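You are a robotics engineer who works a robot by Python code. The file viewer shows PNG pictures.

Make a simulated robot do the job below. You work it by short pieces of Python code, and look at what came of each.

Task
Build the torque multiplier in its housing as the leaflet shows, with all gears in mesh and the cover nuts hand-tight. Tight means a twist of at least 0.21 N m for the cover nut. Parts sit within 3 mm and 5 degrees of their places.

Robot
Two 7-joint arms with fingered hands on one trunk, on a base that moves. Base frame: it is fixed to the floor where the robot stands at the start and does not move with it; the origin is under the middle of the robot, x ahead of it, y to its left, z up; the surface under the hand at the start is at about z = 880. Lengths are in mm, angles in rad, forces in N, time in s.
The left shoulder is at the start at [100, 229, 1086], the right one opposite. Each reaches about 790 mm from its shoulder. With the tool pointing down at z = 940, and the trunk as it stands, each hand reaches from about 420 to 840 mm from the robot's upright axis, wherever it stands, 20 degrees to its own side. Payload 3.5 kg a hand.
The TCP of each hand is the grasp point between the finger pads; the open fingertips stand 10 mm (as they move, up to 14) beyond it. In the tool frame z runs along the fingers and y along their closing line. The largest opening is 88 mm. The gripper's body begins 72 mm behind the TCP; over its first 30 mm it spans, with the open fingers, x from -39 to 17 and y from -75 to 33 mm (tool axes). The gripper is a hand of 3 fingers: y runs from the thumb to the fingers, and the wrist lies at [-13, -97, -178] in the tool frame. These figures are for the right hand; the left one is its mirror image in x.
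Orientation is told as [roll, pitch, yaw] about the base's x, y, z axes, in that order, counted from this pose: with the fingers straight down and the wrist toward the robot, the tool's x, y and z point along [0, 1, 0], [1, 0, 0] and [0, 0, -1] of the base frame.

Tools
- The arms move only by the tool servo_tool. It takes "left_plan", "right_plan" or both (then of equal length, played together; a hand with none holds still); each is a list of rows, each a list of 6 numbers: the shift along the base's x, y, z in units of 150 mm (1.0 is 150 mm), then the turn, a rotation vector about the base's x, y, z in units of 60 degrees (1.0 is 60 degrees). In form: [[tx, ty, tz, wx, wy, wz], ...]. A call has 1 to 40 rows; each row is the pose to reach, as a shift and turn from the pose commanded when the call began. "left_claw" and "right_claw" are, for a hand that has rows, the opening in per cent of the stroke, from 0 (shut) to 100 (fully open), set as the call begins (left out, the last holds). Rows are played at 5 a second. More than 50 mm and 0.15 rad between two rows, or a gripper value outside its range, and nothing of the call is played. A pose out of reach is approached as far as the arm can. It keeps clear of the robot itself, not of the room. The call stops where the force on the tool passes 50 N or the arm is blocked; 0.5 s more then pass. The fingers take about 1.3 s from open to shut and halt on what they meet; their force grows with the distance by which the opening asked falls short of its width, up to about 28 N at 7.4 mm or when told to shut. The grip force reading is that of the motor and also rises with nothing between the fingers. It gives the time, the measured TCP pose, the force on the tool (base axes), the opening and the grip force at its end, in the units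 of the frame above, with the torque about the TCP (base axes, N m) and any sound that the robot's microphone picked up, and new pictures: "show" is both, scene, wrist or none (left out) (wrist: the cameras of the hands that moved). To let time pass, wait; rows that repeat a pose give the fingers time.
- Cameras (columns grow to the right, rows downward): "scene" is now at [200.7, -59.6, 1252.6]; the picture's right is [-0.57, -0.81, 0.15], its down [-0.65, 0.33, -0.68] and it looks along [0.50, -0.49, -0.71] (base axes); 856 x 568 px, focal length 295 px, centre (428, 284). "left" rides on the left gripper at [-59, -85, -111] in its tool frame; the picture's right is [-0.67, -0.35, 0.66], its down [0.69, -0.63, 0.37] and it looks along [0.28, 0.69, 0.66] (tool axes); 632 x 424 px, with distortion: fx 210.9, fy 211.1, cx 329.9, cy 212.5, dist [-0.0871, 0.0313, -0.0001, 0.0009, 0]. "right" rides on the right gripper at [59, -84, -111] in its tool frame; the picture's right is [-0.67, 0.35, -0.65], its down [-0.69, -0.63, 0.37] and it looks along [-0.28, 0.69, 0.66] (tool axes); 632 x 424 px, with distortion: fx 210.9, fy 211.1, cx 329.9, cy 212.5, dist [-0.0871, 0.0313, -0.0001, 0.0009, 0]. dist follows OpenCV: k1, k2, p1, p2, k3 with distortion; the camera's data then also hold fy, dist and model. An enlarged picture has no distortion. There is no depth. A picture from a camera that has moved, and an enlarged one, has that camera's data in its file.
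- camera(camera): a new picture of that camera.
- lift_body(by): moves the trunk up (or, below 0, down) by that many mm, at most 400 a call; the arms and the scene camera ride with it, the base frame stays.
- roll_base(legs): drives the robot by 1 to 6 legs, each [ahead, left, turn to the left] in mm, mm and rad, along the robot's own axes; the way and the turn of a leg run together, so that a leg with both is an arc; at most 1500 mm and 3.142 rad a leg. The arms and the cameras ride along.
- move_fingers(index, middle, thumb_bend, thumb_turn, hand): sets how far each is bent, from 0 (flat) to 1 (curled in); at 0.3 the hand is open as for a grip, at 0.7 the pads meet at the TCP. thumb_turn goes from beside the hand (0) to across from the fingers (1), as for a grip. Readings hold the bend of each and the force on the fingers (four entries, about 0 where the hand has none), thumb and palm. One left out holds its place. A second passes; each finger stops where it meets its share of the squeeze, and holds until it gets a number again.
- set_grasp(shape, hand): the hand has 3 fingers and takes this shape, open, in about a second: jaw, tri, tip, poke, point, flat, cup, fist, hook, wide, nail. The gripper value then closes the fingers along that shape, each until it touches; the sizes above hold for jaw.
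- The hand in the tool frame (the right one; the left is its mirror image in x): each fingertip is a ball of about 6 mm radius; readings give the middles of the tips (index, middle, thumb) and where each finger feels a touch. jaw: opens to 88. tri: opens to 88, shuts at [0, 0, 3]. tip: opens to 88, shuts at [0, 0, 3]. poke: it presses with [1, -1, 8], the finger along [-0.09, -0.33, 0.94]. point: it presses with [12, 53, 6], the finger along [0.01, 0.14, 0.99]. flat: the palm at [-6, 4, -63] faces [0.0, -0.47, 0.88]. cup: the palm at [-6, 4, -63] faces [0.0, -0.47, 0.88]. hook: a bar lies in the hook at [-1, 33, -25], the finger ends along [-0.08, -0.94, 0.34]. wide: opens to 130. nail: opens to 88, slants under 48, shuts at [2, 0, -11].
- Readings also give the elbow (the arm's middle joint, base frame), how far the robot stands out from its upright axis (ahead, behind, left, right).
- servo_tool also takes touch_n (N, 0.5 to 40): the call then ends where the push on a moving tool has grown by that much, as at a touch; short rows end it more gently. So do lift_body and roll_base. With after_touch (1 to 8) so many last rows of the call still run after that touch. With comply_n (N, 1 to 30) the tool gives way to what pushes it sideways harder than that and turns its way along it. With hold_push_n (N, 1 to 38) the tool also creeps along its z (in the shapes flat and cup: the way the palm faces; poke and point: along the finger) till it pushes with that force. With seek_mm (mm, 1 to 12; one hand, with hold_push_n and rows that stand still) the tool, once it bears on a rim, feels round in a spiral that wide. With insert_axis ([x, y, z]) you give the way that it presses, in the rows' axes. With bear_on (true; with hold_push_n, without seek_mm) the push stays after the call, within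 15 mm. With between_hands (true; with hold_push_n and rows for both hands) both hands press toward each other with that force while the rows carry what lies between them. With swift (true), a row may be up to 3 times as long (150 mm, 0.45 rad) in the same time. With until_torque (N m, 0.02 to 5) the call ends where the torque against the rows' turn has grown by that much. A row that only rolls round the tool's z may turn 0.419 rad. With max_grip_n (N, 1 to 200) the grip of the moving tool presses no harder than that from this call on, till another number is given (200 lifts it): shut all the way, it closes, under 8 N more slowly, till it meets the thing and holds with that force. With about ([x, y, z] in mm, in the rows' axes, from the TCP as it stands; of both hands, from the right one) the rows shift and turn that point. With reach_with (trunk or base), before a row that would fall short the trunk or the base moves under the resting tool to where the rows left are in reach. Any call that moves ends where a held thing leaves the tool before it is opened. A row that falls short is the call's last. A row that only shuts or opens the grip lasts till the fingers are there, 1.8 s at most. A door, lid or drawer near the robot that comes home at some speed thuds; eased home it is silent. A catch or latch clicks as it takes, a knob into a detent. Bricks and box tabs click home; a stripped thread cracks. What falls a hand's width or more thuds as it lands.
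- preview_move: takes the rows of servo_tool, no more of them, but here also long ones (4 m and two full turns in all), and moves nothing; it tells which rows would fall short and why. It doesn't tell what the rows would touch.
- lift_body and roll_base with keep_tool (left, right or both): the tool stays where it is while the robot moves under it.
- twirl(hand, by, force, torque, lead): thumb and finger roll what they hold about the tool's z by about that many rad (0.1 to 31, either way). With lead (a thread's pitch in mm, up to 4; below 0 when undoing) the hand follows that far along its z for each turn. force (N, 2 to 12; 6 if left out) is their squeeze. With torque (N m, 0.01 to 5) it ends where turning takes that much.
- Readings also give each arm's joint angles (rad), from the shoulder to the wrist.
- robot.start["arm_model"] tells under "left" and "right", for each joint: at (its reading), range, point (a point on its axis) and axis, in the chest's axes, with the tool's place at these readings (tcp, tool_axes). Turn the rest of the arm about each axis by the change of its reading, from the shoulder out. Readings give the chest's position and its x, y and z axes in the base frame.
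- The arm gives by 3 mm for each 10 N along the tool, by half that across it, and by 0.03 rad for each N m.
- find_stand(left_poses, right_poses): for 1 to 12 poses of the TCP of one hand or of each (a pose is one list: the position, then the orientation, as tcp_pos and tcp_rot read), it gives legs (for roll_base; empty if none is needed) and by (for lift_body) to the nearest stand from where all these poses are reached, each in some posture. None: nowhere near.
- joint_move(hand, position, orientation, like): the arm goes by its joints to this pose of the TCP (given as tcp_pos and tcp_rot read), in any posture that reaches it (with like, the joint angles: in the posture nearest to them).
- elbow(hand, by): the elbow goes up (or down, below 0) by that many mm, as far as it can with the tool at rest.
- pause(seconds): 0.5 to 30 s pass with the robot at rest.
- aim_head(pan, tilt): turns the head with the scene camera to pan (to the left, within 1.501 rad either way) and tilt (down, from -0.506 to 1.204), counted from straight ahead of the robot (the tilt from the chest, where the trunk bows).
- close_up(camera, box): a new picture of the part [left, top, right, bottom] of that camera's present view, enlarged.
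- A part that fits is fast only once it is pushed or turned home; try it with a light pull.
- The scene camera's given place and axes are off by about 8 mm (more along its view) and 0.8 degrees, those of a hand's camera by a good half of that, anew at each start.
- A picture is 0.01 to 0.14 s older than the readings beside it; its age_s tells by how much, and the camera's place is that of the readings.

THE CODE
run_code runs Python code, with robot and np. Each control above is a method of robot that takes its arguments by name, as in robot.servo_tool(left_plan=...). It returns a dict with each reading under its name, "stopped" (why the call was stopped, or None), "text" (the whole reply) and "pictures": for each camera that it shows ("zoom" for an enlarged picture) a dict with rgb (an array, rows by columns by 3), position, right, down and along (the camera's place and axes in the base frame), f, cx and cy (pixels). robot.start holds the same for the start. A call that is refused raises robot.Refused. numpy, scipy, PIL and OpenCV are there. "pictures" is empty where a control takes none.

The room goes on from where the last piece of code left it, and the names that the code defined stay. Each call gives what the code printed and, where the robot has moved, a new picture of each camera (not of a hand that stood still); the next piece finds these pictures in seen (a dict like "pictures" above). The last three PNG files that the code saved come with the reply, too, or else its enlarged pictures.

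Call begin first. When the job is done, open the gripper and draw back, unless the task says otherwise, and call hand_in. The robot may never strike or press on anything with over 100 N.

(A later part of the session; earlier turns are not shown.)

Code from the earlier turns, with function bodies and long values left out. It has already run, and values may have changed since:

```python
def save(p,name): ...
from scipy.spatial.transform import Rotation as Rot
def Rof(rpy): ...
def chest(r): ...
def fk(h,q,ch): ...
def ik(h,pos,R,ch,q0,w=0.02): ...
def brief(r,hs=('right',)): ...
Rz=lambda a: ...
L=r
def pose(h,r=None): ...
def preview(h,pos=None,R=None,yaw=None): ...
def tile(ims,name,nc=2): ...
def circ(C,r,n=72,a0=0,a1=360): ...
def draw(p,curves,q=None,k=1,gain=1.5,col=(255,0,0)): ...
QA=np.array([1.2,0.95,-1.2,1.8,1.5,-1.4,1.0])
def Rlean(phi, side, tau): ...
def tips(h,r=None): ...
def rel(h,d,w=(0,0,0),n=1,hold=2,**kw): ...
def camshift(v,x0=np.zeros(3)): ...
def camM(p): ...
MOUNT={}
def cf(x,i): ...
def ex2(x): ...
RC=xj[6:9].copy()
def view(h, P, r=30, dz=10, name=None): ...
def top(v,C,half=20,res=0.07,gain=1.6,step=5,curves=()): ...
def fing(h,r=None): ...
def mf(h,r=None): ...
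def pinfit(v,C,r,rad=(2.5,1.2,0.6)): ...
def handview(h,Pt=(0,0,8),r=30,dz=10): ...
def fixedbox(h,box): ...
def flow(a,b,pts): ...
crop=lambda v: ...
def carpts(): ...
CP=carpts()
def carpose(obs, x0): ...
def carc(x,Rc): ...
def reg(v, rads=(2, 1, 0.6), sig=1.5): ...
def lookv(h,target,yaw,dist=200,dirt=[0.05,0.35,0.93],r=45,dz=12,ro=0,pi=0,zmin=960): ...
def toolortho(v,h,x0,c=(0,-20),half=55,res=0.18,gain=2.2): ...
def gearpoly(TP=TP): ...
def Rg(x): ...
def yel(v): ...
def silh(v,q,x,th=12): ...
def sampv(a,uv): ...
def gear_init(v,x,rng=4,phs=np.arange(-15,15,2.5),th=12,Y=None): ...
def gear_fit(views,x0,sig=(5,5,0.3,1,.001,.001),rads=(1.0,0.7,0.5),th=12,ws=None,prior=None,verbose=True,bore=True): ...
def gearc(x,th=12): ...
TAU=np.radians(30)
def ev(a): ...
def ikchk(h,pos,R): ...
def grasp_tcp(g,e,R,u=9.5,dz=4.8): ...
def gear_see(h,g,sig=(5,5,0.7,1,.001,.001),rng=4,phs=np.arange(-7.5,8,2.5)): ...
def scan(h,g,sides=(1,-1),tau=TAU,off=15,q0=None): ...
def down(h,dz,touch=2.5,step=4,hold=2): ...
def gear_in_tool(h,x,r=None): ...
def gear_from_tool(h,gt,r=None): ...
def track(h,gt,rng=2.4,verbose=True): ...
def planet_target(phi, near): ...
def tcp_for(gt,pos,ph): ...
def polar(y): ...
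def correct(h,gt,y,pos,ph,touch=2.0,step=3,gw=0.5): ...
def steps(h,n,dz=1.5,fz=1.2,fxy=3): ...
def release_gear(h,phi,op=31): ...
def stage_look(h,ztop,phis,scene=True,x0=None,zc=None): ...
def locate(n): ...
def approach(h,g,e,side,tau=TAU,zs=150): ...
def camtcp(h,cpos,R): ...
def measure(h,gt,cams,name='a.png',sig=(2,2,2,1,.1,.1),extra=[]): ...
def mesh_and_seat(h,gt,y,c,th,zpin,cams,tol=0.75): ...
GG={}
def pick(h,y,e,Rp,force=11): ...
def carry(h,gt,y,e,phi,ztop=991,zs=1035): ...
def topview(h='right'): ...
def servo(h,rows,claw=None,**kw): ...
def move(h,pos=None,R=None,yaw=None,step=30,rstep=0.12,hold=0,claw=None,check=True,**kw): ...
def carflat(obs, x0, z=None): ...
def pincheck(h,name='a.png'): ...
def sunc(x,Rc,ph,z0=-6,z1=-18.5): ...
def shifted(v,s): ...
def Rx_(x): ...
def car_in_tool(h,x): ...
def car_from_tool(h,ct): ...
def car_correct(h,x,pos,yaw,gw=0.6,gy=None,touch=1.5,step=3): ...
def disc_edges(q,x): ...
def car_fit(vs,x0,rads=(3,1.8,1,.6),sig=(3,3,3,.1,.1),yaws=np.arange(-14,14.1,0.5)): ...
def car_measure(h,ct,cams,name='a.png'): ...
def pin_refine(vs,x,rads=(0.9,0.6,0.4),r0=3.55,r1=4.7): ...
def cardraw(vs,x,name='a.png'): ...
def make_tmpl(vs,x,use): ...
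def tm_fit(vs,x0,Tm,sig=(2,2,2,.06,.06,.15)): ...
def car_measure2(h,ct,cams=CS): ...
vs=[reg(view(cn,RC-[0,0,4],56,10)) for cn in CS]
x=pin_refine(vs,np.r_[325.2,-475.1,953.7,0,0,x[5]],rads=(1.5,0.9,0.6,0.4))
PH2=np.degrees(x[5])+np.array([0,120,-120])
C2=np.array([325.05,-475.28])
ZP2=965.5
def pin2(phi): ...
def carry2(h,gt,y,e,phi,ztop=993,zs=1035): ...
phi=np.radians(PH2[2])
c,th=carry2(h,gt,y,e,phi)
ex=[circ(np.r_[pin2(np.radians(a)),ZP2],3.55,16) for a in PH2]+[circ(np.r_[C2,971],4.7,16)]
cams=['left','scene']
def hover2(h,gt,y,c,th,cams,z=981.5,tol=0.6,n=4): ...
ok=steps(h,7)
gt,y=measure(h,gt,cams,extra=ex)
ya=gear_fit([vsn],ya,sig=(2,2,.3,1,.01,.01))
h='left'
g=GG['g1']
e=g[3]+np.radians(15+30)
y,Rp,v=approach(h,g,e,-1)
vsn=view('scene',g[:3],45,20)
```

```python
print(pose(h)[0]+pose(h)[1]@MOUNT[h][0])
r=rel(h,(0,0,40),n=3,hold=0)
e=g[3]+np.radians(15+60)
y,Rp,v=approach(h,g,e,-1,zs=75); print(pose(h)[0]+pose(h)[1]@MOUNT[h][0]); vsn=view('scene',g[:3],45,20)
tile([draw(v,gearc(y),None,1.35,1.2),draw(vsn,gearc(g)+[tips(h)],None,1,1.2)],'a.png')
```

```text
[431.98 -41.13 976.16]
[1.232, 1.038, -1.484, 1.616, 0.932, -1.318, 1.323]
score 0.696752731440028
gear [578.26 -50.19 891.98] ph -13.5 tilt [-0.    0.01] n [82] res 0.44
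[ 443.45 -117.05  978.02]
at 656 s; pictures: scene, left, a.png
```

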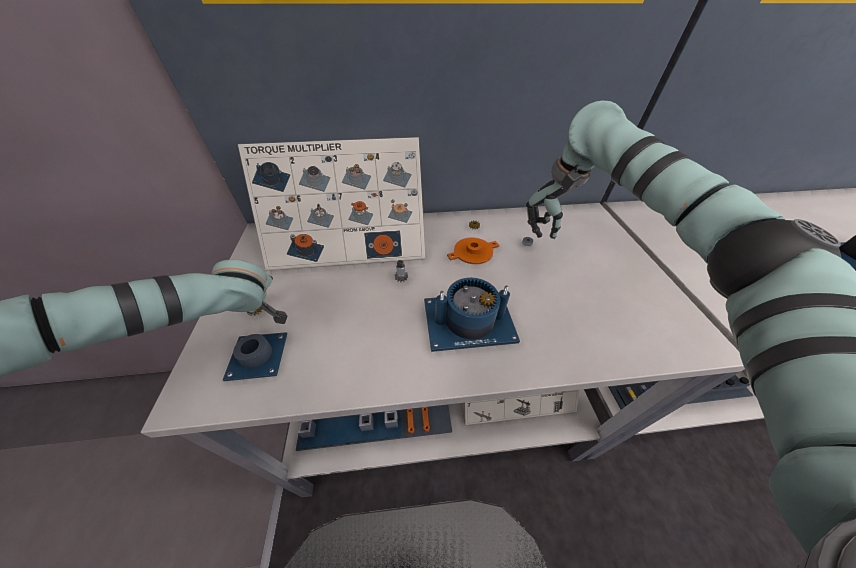

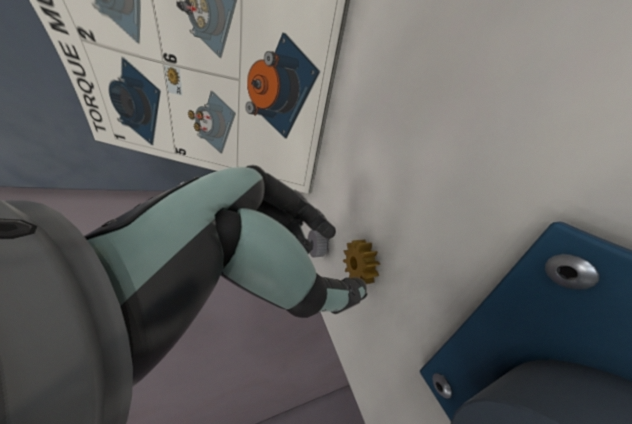

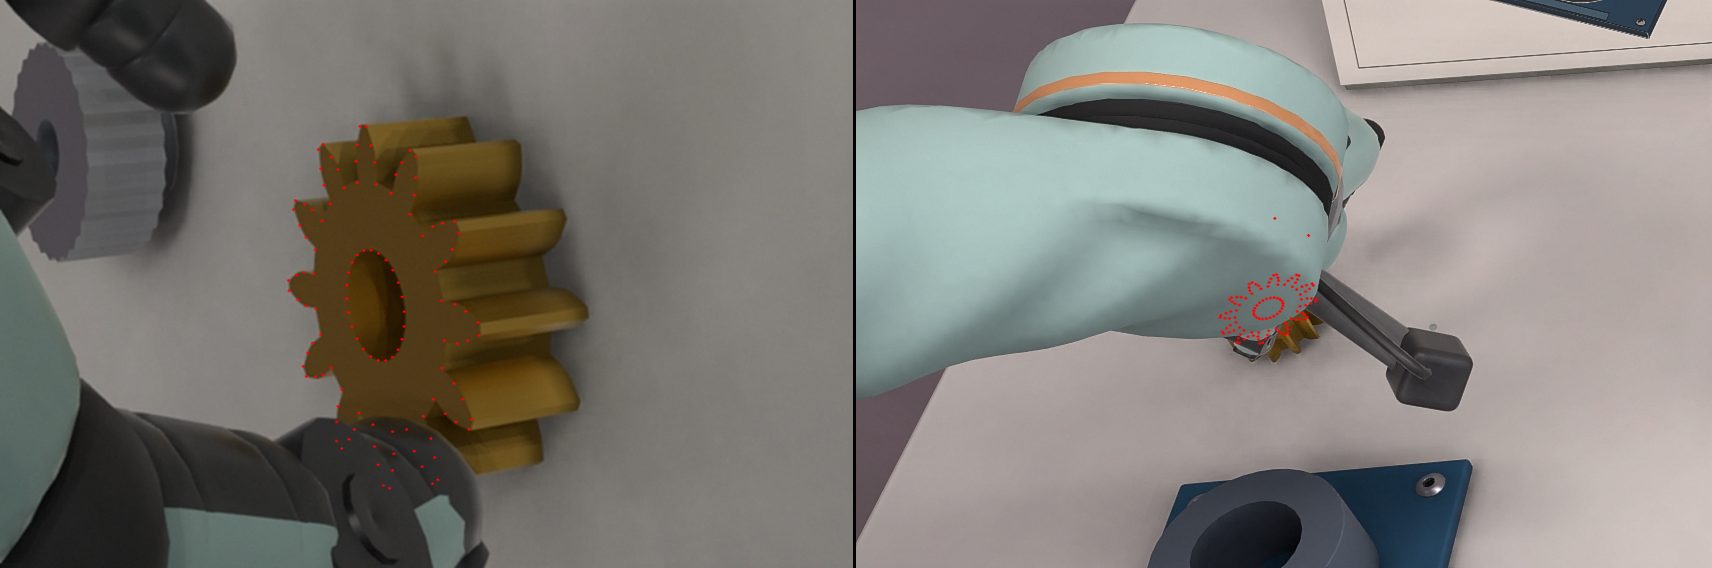

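```python
gt,y=pick(h,y,e,Rp)
```

```text
[  4.63   3.26 -22.15]
[575.4, -58.7, 889.5] True
score 0.81 gear [577.69 -48.34 891.57] ph -13.4 tilt [-0.  0.] n [78] res 0.46
left to go [-0.93 -0.78 -1.66]
score 0.76 gear [578.34 -49.17 890.72] ph -13.4 tilt [-0.01  0.  ] n [75] res 0.45
left to go [-0.18  0.78 -1.02]
 w 22.7 tips [[0.4, 16.5, 3.2], [6.6, -3.9, -47.0], [-0.4, -16.2, 2.0]] ff [4.2, 0.0, 0.0, 0.1, 5.1, 0.0]
 w 22.6 tips [[0.4, 16.5, 3.2], [7.0, -2.1, -48.9], [-0.3, -14.5, 1.7]] ff [12.2, 0.1, 0.1, 0.0, 14.3, 0.0]
score 0.41 gear [581.1 -49.1 890.5] ph -12.2 tilt [0.2  0.09] n [52] res 0.22
gear [582.48 -49.35 907.09] ph -21.3 tilt [-1.43  4.87] n [8] res 0.18
[11.77  3.06  5.28]
 w 17.3 tips [[-0.5, 15.9, 2.9], [7.0, -2.1, -48.9], [3.8, -13.8, 1.8]] ff [23.7, 0.0, 0.0, 0.0, 24.2, 0.1]
at 667 s; pictures: scene, left, a.png
```

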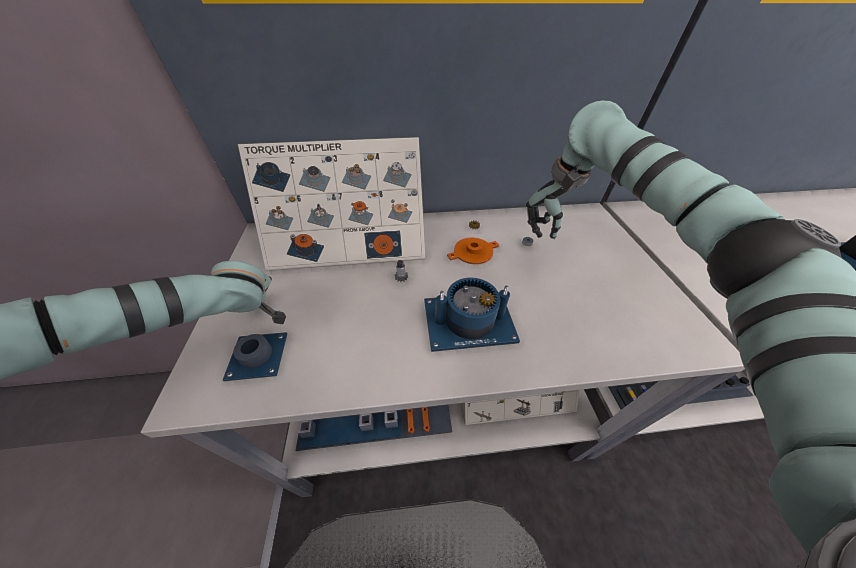

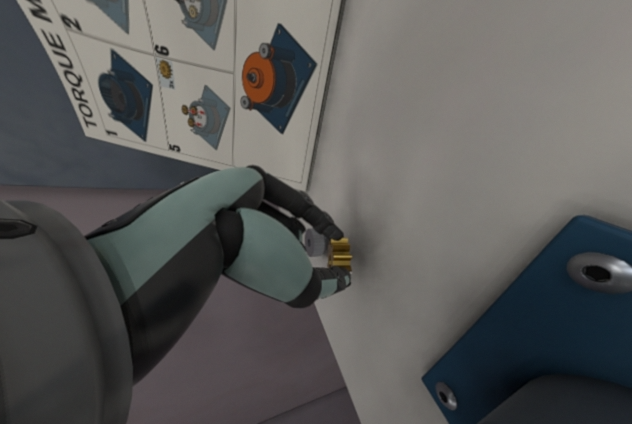

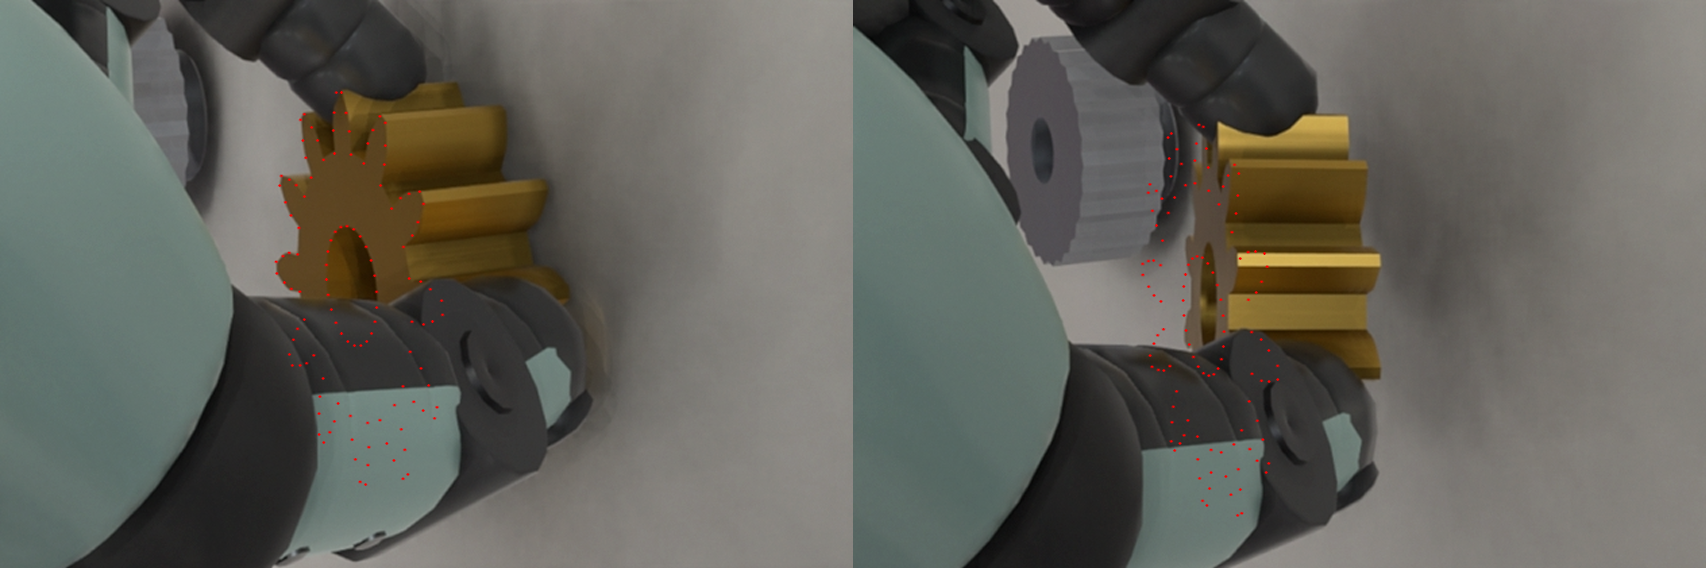

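```python
r=servo(h,[[0]*6]*2,claw=0,max_grip_n=11); fing(h)
r=down(h,16,touch=1.5,step=2); brief(r,(h,)); fing(h)
v=view(h,y[:3]-[0,0,18],30,12)
save(draw(v,[tips(h)],None,1.35,1.2),'a.png')
```

```text
w 20.7 tips [[-0.5, 15.9, 2.9], [7.0, -2.1, -48.9], [-3.1, -14.4, 2.4]] ff [13.9, 0.1, 0.0, 0.0, 17.1, 0.1]
t=670 stopped=stopped in row 10 (left hand): the force on the tool changed by as much as was asked; the commanded pose now lies on the row's line, as far along as the tool got 
 left pos [574.1, -57.2, 890.4] rot [0.523, -0.003, -0.491] F [0.6, 0.1, -0.8] M [-0.01, 0.0, 0.0] w 19.1 gf 11.3 left joints allow a turn about the tool's z of: [1.745, -1.92] stopped in row 10 (left hand): the force on the tool changed by as much as was asked; the commanded pose now lies on the row's line, as far along as the tool got
 w 19.1 tips [[-0.1, 15.9, 2.9], [7.0, -2.1, -48.9], [-0.2, -14.6, 1.9]] ff [11.1, 0.0, 0.0, 0.1, 14.0, 0.1]
at 670 s; pictures: scene, left, a.png
```

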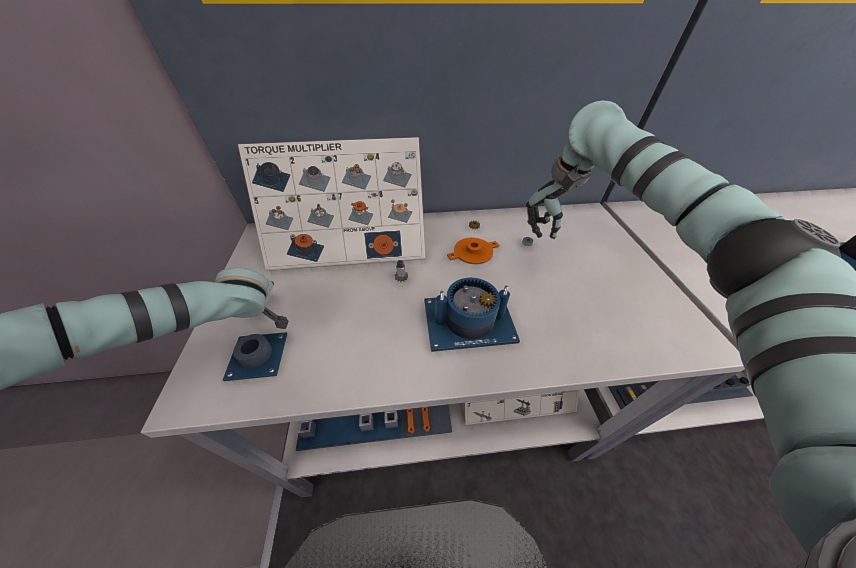

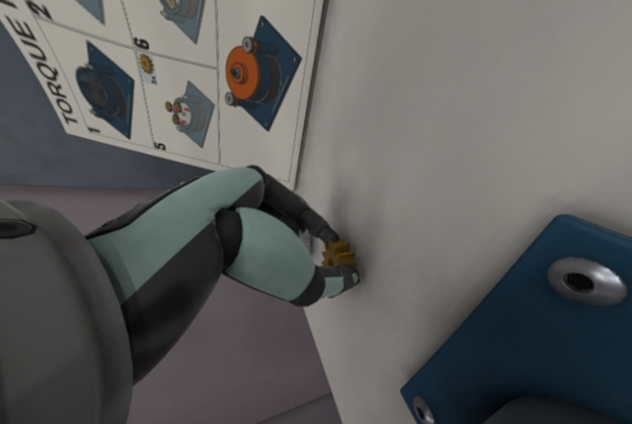

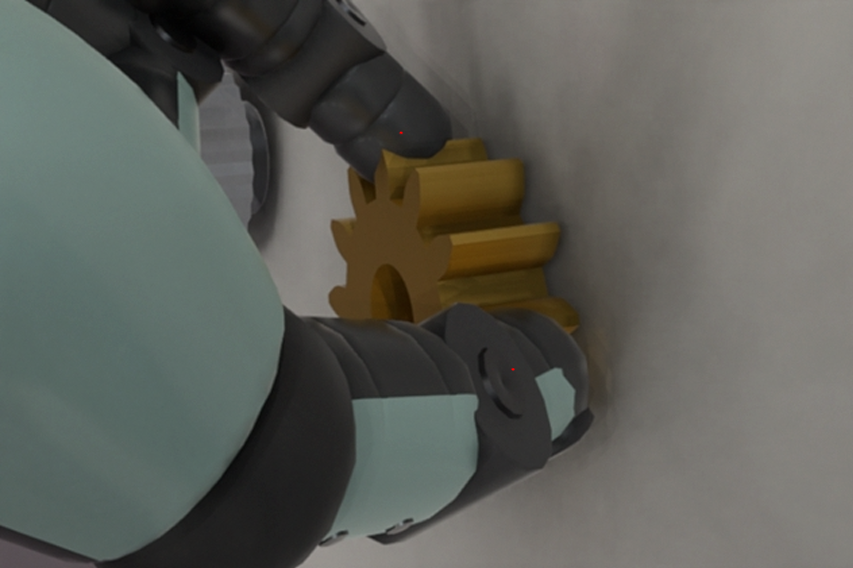

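```python
y2,v2=gear_see(h,np.r_[581.1,-49.1,891.5,np.radians(-12.2),0,0],sig=(3,3,1,1,.1,.1)); gt=gear_in_tool(h,y2); print(gt[0])
r=rel(h,(0,0,12),n=4,hold=4); gt,y,v=track(h,gt); print(gt[0]); fing(h)
tile([draw(v2,gearc(y2),None,1.35,1.2),draw(v,gearc(y),None,1.35,1.2)],'a.png')
```

```text
score 0.53 gear [581.41 -46.48 891.26] ph -12.4 tilt [-0.93  0.13] n [49] res 0.23
[11.6   1.39  5.7 ]
gear [581.18 -47.68 901.74] ph -12.4 tilt [-9.64  5.1 ] n [47] res 0.39
[11.2   1.25  7.19]
 w 19.1 tips [[-0.1, 15.9, 2.9], [7.0, -2.1, -48.9], [-0.2, -14.6, 1.9]] ff [11.4, 0.0, 0.1, 0.0, 13.9, 0.0]
at 672 s; pictures: scene, left, a.png
```

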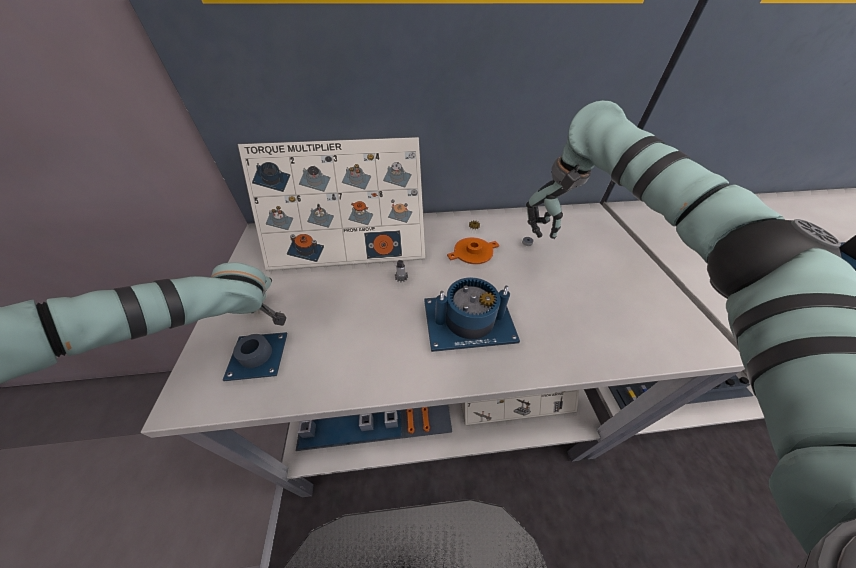

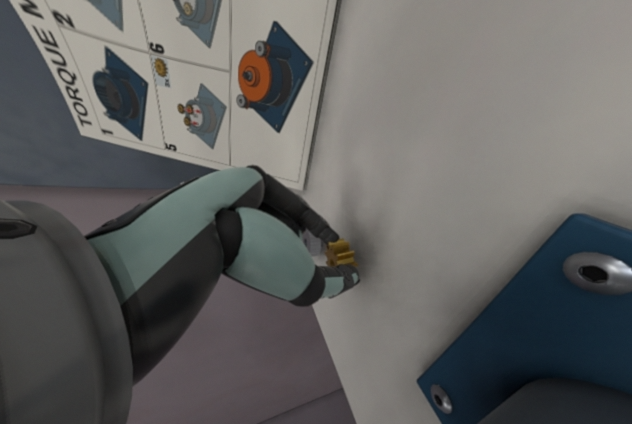

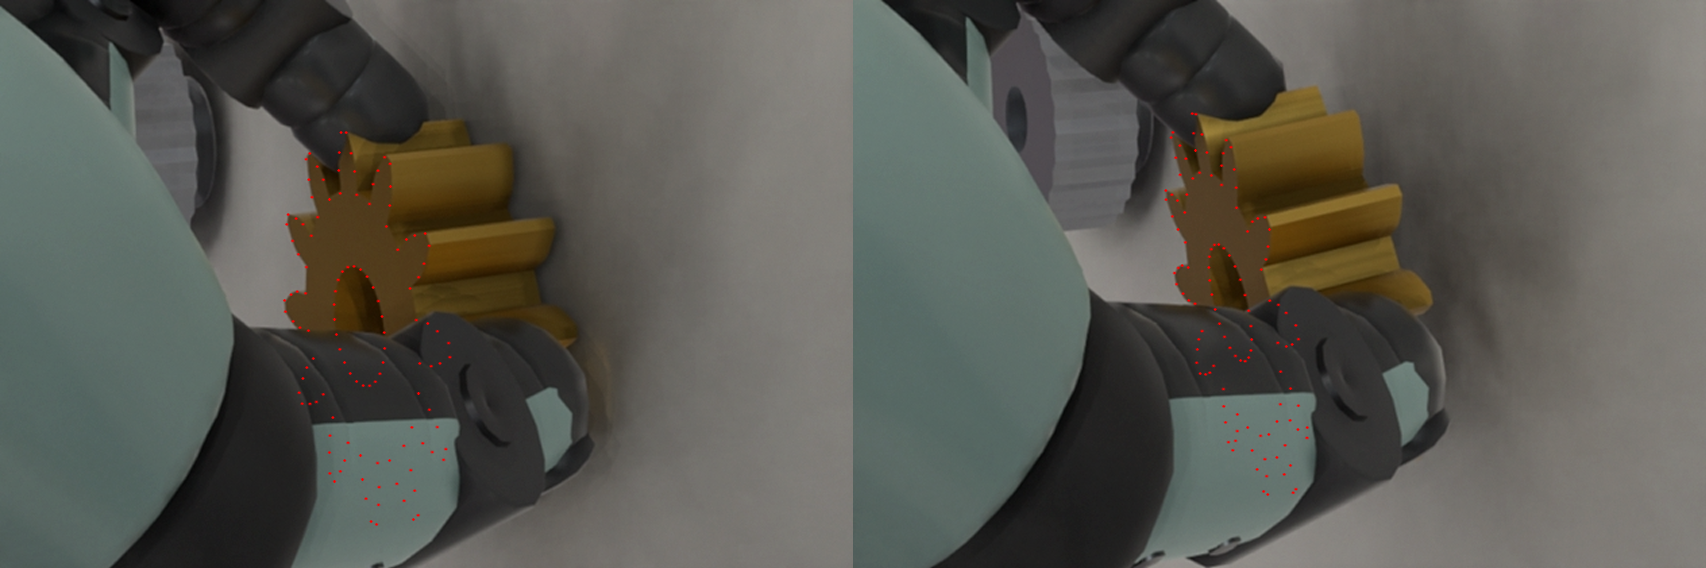

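```python
r=down(h,13,touch=1.5,step=2); print(r[h+'_tcp_pos'],bool(r['stopped']))
r=servo(h,[[0]*6]*6,claw=42); fing(h)
r=rel(h,(0,0,3))
y1,v1=gear_see(h,np.r_[y2[:2],891.5,y2[3],0,0]); e=y1[3]+np.radians(75); Rp=Rlean(e,-1,TAU)
d=grasp_tcp(y1,e,Rp)-pose(h)[0]; w=Rot.from_matrix(Rp@pose(h)[1].T).as_rotvec(); print(d,np.degrees(w))
r=rel(h,(d[0],d[1],0),w,n=2)
r=down(h,7,touch=2.0,step=1.5); print(r[h+'_tcp_pos'],bool(r['stopped']),mf(h)); fing(h)
y1,v1=gear_see(h,y1); print('left to go',grasp_tcp(y1,e,Rp)-pose(h)[0], gear_in_tool(h,y1)[0])
save(draw(v1,gearc(y1)+[tips(h)],None,1.35,1.2),'a.png')
```

```text
[574.8, -58.1, 890.5] True
 w 36.6 tips [[-0.2, 24.3, 3.5], [8.1, -2.8, -40.3], [0.2, -26.3, 3.6]] ff [0.0, 0.0, 0.0, 0.1, 0.1, 0.0]
score 0.78 gear [581.58 -47.83 891.55] ph -14.8 tilt [-0.   -0.01] n [75] res 0.41
[ 2.44  1.94 -4.09] [ 0.19  0.03 -1.54]
[576.2, -57.4, 891.0] True [0.5 0.8 0.7]
 w 36.5 tips [[-0.2, 24.3, 3.5], [8.1, -2.8, -40.3], [-0.5, -25.0, 3.5]] ff [0.0, 0.0, 0.1, 0.1, 0.3, 0.0]
score 0.76 gear [581.84 -47.52 892.29] ph -14.9 tilt [-0.   -0.02] n [73] res 0.42
left to go [ 0.3   0.55 -1.35] [10.5   0.    4.55]
at 679 s; pictures: scene, left, a.png
```

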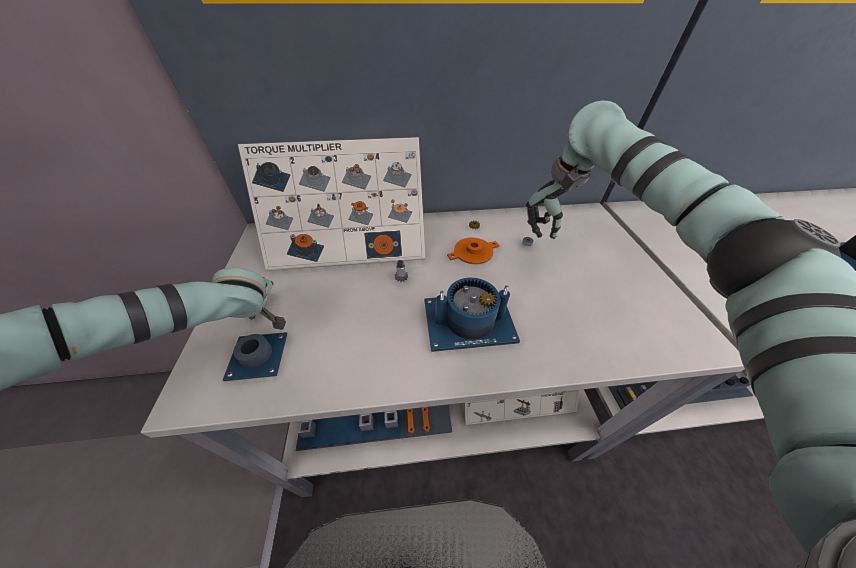

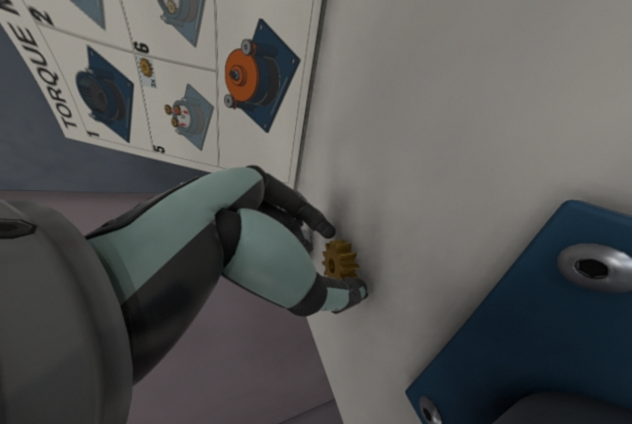

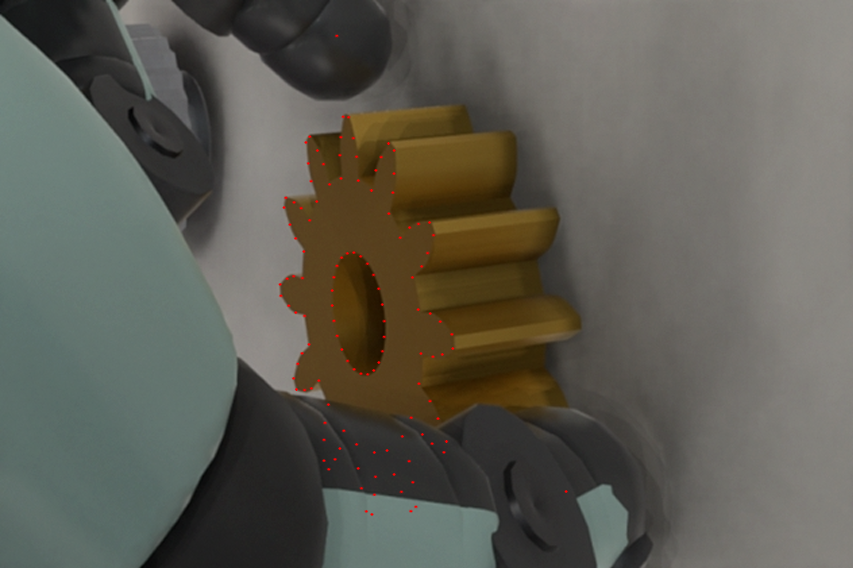

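```python
r=servo(h,[[0]*6]*4,claw=31); fing(h); print(mf(h))
r=down(h,3,touch=1.5,step=1); print(r[h+'_tcp_pos'],bool(r['stopped']),mf(h))
r=servo(h,[[0]*6]*8,claw=0,max_grip_n=11); fing(h); print(mf(h),r[h+'_gripper_force'])
y2,v2=gear_see(h,y1,sig=(3,3,1,1,.1,.1)); gt=gear_in_tool(h,y2); print(gt[0])
r=rel(h,(0,0,12),n=4,hold=4); gt,y,v=track(h,gt); print(gt[0]); fing(h)
tile([draw(v2,gearc(y2),None,1.35,1.2),draw(v,gearc(y),None,1.35,1.2)],'a.png')
```

```text
w 24.9 tips [[-0.5, 17.0, 3.0], [7.3, -2.4, -44.1], [-0.1, -18.7, 2.2]] ff [1.2, 0.1, 0.0, 0.1, 0.9, 0.1]
[ 0.02 -0.06  0.4 ]
[576.4, -57.7, 891.1] True [0.1 0.1 1. ]
 w 20.8 tips [[0.3, 15.5, 2.8], [6.8, -1.5, -48.9], [0.5, -16.1, 2.6]] ff [9.4, 0.1, 0.1, 0.0, 11.0, 0.0]
[0.08 0.18 0.48] 10.0
score 0.56 gear [583.19 -46.59 892.24] ph -13.3 tilt [-0.37 -1.42] n [51] res 0.25
[11.72  0.43  5.54]
gear [582.99 -46.03 902.12] ph -12.9 tilt [-1.28 -1.82] n [50] res 0.26
[11.5   0.29  5.67]
 w 20.8 tips [[0.3, 15.5, 2.8], [6.8, -1.5, -48.9], [-0.2, -17.1, 2.2]] ff [9.2, 0.1, 0.0, 0.0, 9.7, 0.0]
at 686 s; pictures: scene, left, a.png
```

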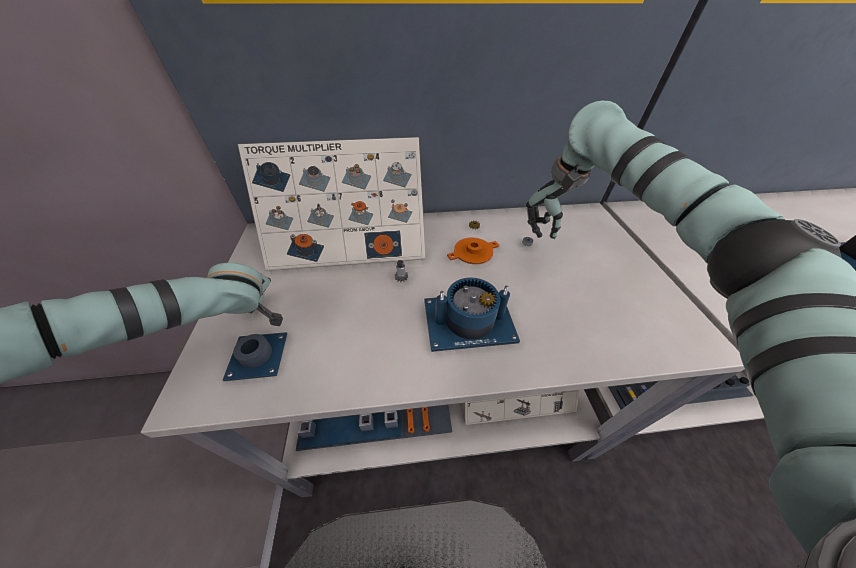

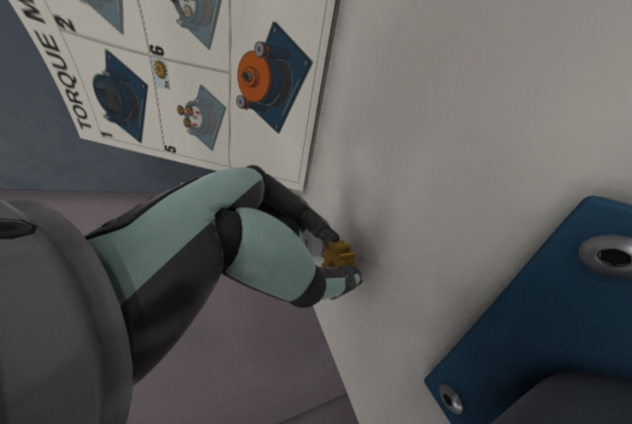

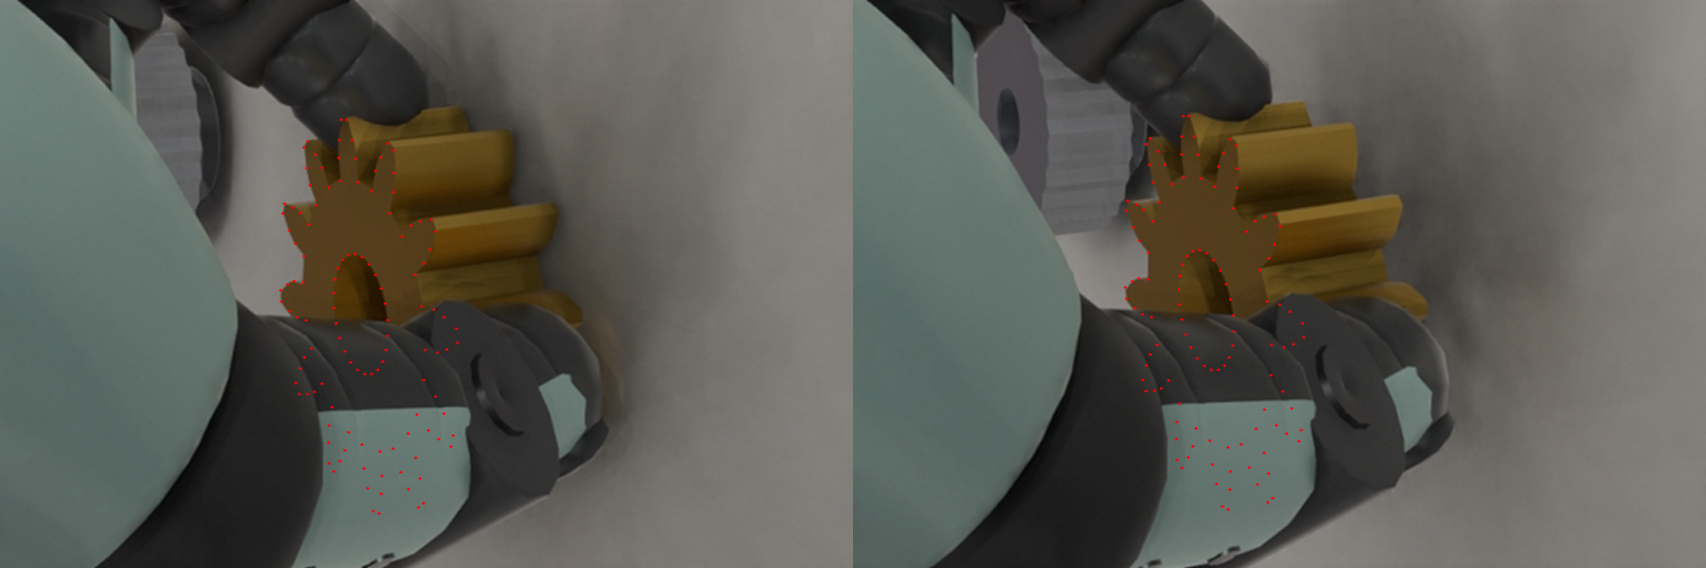

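```python
Rc=Rof([0,0,np.radians(55)]); t=camtcp('right',[372,-575,1135],Rc); print(t); ikchk('right',t,Rc); print(preview('right',t,Rc))
r=move('right',t+[0,0,25],Rc,step=25); r=move('right',t,Rc,step=10,hold=3)
vs=[reg(view(cn,RC-[0,0,2],56,8)) for cn in ('right','scene')]; print(*[v['shift'] for v in vs])
x=pin_refine(vs,np.r_[325.0,-475.2,953.8,0,0,np.radians(-3.2)],rads=(1.2,0.8,0.5,0.4)); cardraw(vs,x)
```

```text
[ 468.76 -539.84 1024.  ]
ik [ 1.47  0.36 -0.12  0.22  1.59 -1.73 -0.81] 0.77 margin 0.19 elbow [ 150.2  -507.77 1212.08]
right hand would fall short: row 8 (row 8: the arm is stretched; short by 21.0 mm and 0.105 rad; the last pose is in reach with the trunk moved by -50.0 mm; with reach_with the robot looks for a place from which the rows are in reach)
right fingertips at the last pose, as now bent (base frame): [[477.0, -528.0, 1021.0], [473.0, -547.0, 1064.0], [459.0, -554.0, 1022.0]]
Traceback (most recent call last):
  File "code121", line 2, in <module>
    r=move('right',t+[0,0,25],Rc,step=25); r=move('right',t,Rc,step=10,hold=3)
  File "code82", line 6, in move
    pv=robot.preview_move(**{h+'_plan':rows})['text']; assert pv.startswith('every'),pv[:400]
                                                              ~~~~~~~~~~~~~^^^^^^^^^
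AssertionError: right hand would fall short: row 8 (row 8: the arm is stretched; short by 20.0 mm and 0.105 rad; the last pose is in reach with the trunk moved by -50.0 mm; with reach_with the robot looks for a place from which the rows are in reach)
right fingertips at the last pose, as now bent (base frame): [[477.0, -528.0, 1046.0], [473.0, -547.0, 1089.0], [459.0, -554.0, 1047.0]]
at 686 s; pictures: scene
```

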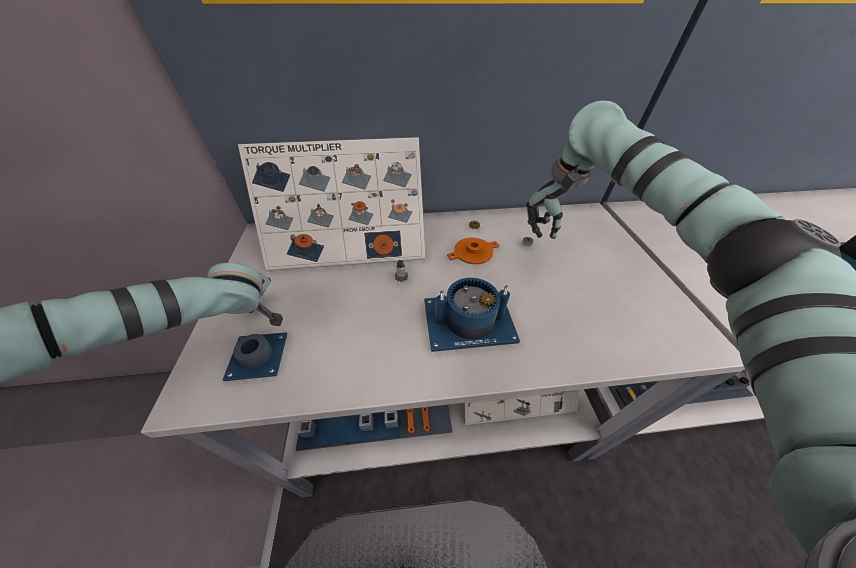

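```python
def pix(h,t,R,P):
    M=R@MOUNT[h][1]; d=(np.atleast_2d(P)-(t+R@MOUNT[h][0]))@M; a=d[:,:2]/d[:,2:]; r2=(a**2).sum(1,keepdims=True)
    return a*(1-0.0871*r2+0.0313*r2**2)*211+[330,212.5]
ringP=circ(RC,56,12)[0]
for cp in ([345,-560,1125],[340,-570,1115],[360,-555,1120],[350,-545,1130]):
    for yw in (25,35,45):
        for pi_ in (0,10):
            Rc=Rz(np.radians(yw))@Rof([0,np.radians(pi_),0]); t=camtcp('right',cp,Rc); q,er,m=ik('right',t,Rc,chest(L),QA,w=0.1); u=pix('right',t,Rc,ringP)
            print(cp,yw,pi_,t.round(),'err %.1f m %.2f el %.2f'%(er,m,q[3]),u.min(0).round(),u.max(0).round())
```

```text
[345, -560, 1125] 25 0 [ 446. -578. 1014.] err 0.0 m 0.89 el 0.93 [-4127.  -157.] [154. 531.]
[345, -560, 1125] 25 10 [ 428. -587. 1001.] err 0.0 m 0.83 el 0.86 [-552.   15.] [190. 264.]
[345, -560, 1125] 35 0 [ 448. -560. 1014.] err 0.0 m 0.81 el 0.84 [-1233.     6.] [178. 311.]
[345, -560, 1125] 35 10 [ 431. -572. 1001.] err 0.0 m 0.75 el 0.78 [-235.   47.] [211. 241.]
[345, -560, 1125] 45 0 [ 446. -542. 1014.] err 0.0 m 0.73 el 0.76 [-382.   74.] [202. 274.]
[345, -560, 1125] 45 10 [ 432. -557. 1001.] err 0.0 m 0.68 el 0.72 [-67.  62.] [233. 233.]
[340, -570, 1115] 25 0 [ 441. -588. 1004.] err 0.0 m 0.89 el 0.92 [-4691.  -482.] [158. 376.]
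[340, -570, 1115] 25 10 [ 423. -597.  991.] err 0.0 m 0.82 el 0.85 [-694.  -87.] [193. 235.]
[340, -570, 1115] 35 0 [ 443. -570. 1004.] err 0.0 m 0.80 el 0.84 [-1178.   -74.] [186. 266.]
[340, -570, 1115] 35 10 [ 426. -582.  991.] err 0.0 m 0.74 el 0.78 [-258.   -1.] [218. 218.]
[340, -570, 1115] 45 0 [ 441. -552. 1004.] err 0.0 m 0.72 el 0.76 [-318.   41.] [212. 248.]
[340, -570, 1115] 45 10 [ 427. -567.  991.] err 0.0 m 0.68 el 0.71 [-59.  37.] [242. 212.]
[360, -555, 1120] 25 0 [ 461. -573. 1009.] err 0.0 m 0.78 el 0.81 [-26308.   -935.] [ 127. 2080.]
[360, -555, 1120] 25 10 [ 443. -582.  996.] err 0.0 m 0.69 el 0.73 [-1810.  -107.] [168. 332.]
[360, -555, 1120] 35 0 [ 463. -555. 1009.] err 0.0 m 0.67 el 0.71 [-5694.  -283.] [155. 623.]
[360, -555, 1120] 35 10 [ 446. -567.  996.] err 0.0 m 0.59 el 0.63 [-771.  -26.] [190. 265.]
[360, -555, 1120] 45 0 [ 461. -537. 1009.] err 0.0 m 0.57 el 0.60 [-1430.   -23.] [180. 324.]
[360, -555, 1120] 45 10 [ 447. -552.  996.] err 0.0 m 0.49 el 0.53 [-297.   27.] [213. 243.]
[350, -545, 1130] 25 0 [ 451. -563. 1019.] err 0.0 m 0.92 el 0.95 [-4585.    35.] [154. 798.]
[350, -545, 1130] 25 10 [ 433. -572. 1006.] err 0.0 m 0.85 el 0.88 [-515.   73.] [191. 303.]
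[350, -545, 1130] 35 0 [ 453. -545. 1019.] err 0.0 m 0.83 el 0.87 [-1610.    80.] [174. 456.]
[350, -545, 1130] 35 10 [ 436. -557. 1006.] err 0.0 m 0.77 el 0.80 [-258.   81.] [207. 277.]
[350, -545, 1130] 45 0 [ 451. -527. 1019.] err 0.0 m 0.75 el 0.79 [-568.  105.] [194. 332.]
[350, -545, 1130] 45 10 [ 437. -542. 1006.] err 0.0 m 0.70 el 0.74 [-99.  87.] [225. 261.]
at 686 s; pictures: none, as the robot has not moved
```

```python
Rc=Rz(np.radians(45))@Rof([0,np.radians(20),0]); t=camtcp('right',[345,-565,1140],Rc); print(t); ikchk('right',t,Rc); u=pix('right',t,Rc,ringP); print(u.min(0),u.max(0)); print(preview('right',t,Rc))
r=move('right',t+[0,0,25],Rc,step=25); r=move('right',t,Rc,step=10,hold=3); RCAM=(t.copy(),Rc.copy())
vs=[reg(view(cn,RC-[0,0,2],56,8)) for cn in ('right','scene')]; print(*[v['shift'] for v in vs])
x=pin_refine(vs,np.r_[325.0,-475.2,953.8,0,0,np.radians(-3.2)],rads=(1.2,0.8,0.5,0.4)); cardraw(vs,x)
```

```text
[ 415.96 -577.62 1006.86]
ik [ 1.33  0.5  -0.53  0.64  1.73 -1.91 -0.3 ] 0.0 margin 0.61 elbow [ 125.16 -544.59 1174.51]
[62.63 49.29] [257.36 197.43]
every row is in reach
right fingertips at the last pose, as now bent (base frame): [[425.0, -569.0, 999.0], [428.0, -576.0, 1045.0], [405.0, -590.0, 1010.0]]
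[-0.15  1.12  0.59] [ 0.15 -0.32 -0.17]
n 146 med|res|px 0.43
pins [ 325.15 -474.98  954.16] tilt [-1.07 -1.05] yaw -2.6
at 689 s; pictures: scene, right, a.png
```

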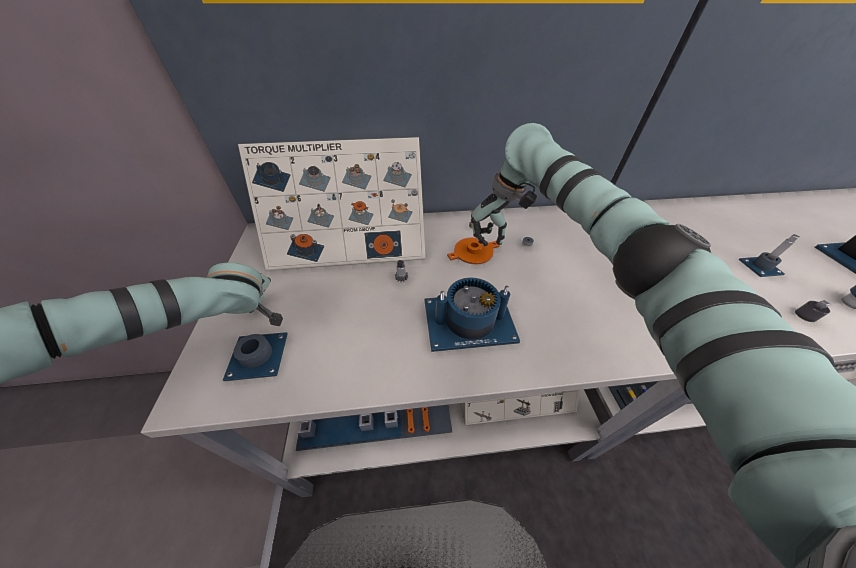

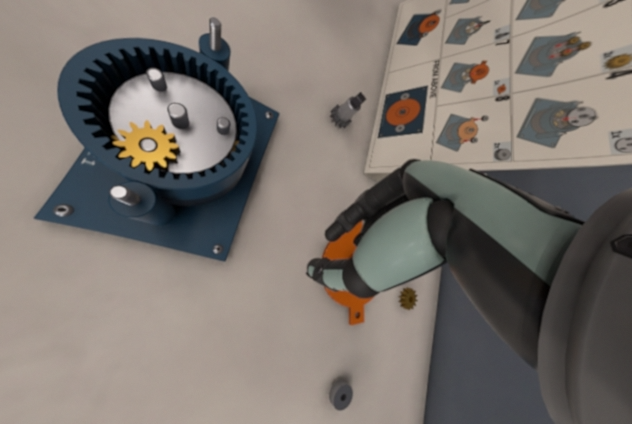

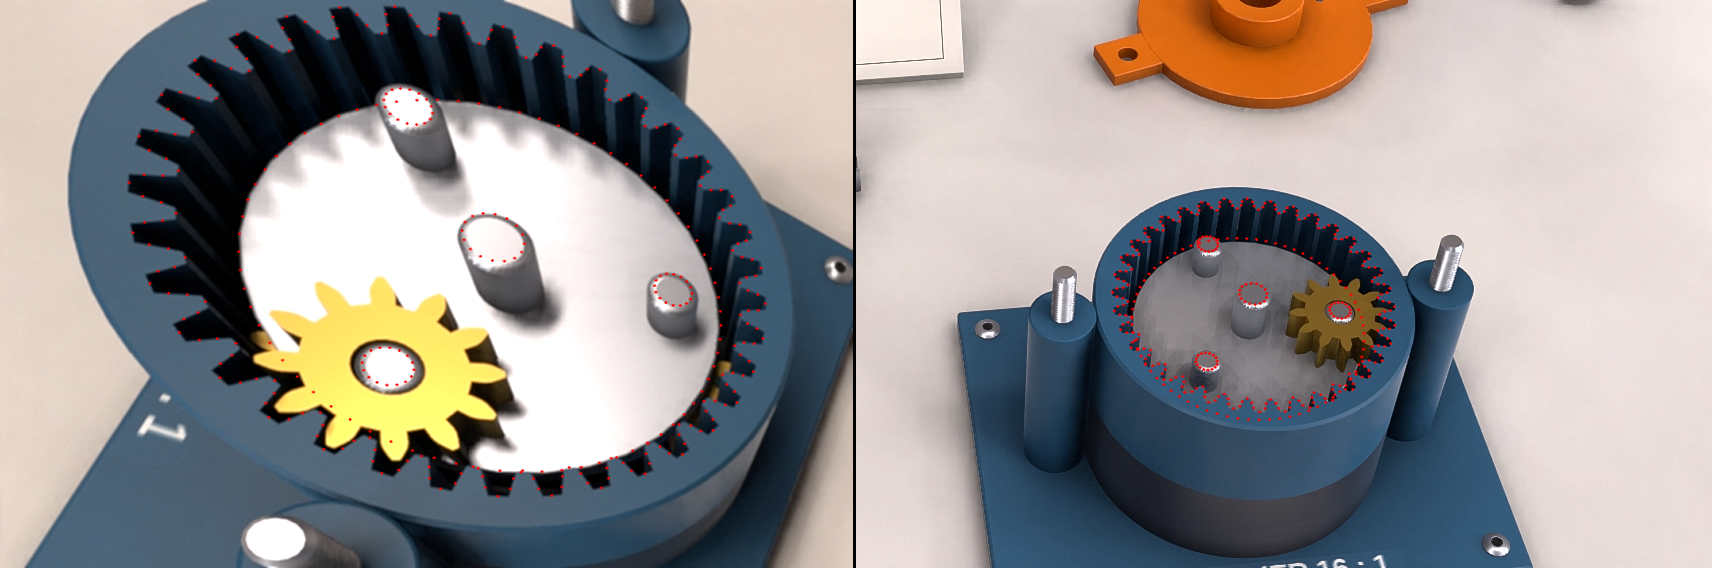

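```python
for n in 'AC':
    print(n,[pinfit(v,np.r_[(x[:3]+Rx_(x)@CP[n])[:2],965.4],3.5,rad=(0.9,0.6,0.4)) for v in vs])
PH2=-2.7+np.array([0,120,-120]); ex=[circ(np.r_[pin2(np.radians(a)),ZP2],3.55,16) for a in PH2]+[circ(np.r_[C2,971],4.7,16)]
h='left'; phi=np.radians(PH2[0]); c,th=carry2(h,gt,y,e,phi)
cams=['right','left','scene']
gt,y=measure(h,gt,cams,extra=ex)
```

```text
A [array([ 354.69, -476.13,  965.4 ]), array([ 354.65, -476.55,  965.4 ])]
C [array([ 311.23, -448.43,  965.4 ]), array([ 311.37, -448.65,  965.4 ])]
[ 355.02 -476.69] -87.06555097445204
ik [ 1.43  0.26 -1.24  1.37  1.17 -1.08  0.2 ] 0.0 margin 0.66 elbow [ 310.05  -80.24 1164.29]
t=704 stopped=None 
 left pos [342.9, -471.9, 990.9] rot [0.526, 0.036, -1.811] F [0.4, 1.0, -0.6] M [-0.01, 0.01, 0.01] w 20.0 gf 11.2 left joints allow a turn about the tool's z of: [1.222, -1.745]
[1.522, 0.304, -1.374, 1.41, 1.187, -0.974, 0.278]
 w 20.0 tips [[0.3, 15.5, 2.8], [6.8, -1.5, -48.9], [-0.4, -16.3, 1.6]] ff [9.9, 0.1, 0.0, 0.0, 11.3, 0.0]
gear [ 354.17 -475.18  993.46] ph -87.0 tilt [2.94 1.42] n [80, 45, 17] res 0.42
  score 0.78 in hand [11.01  0.21  4.61] polar [28.83  0.62] shifts [0.   1.13 0.54] [-0.17 -0.21  1.03] [ 0.12 -0.26 -0.09]
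at 704 s; pictures: scene, left, a.png
```

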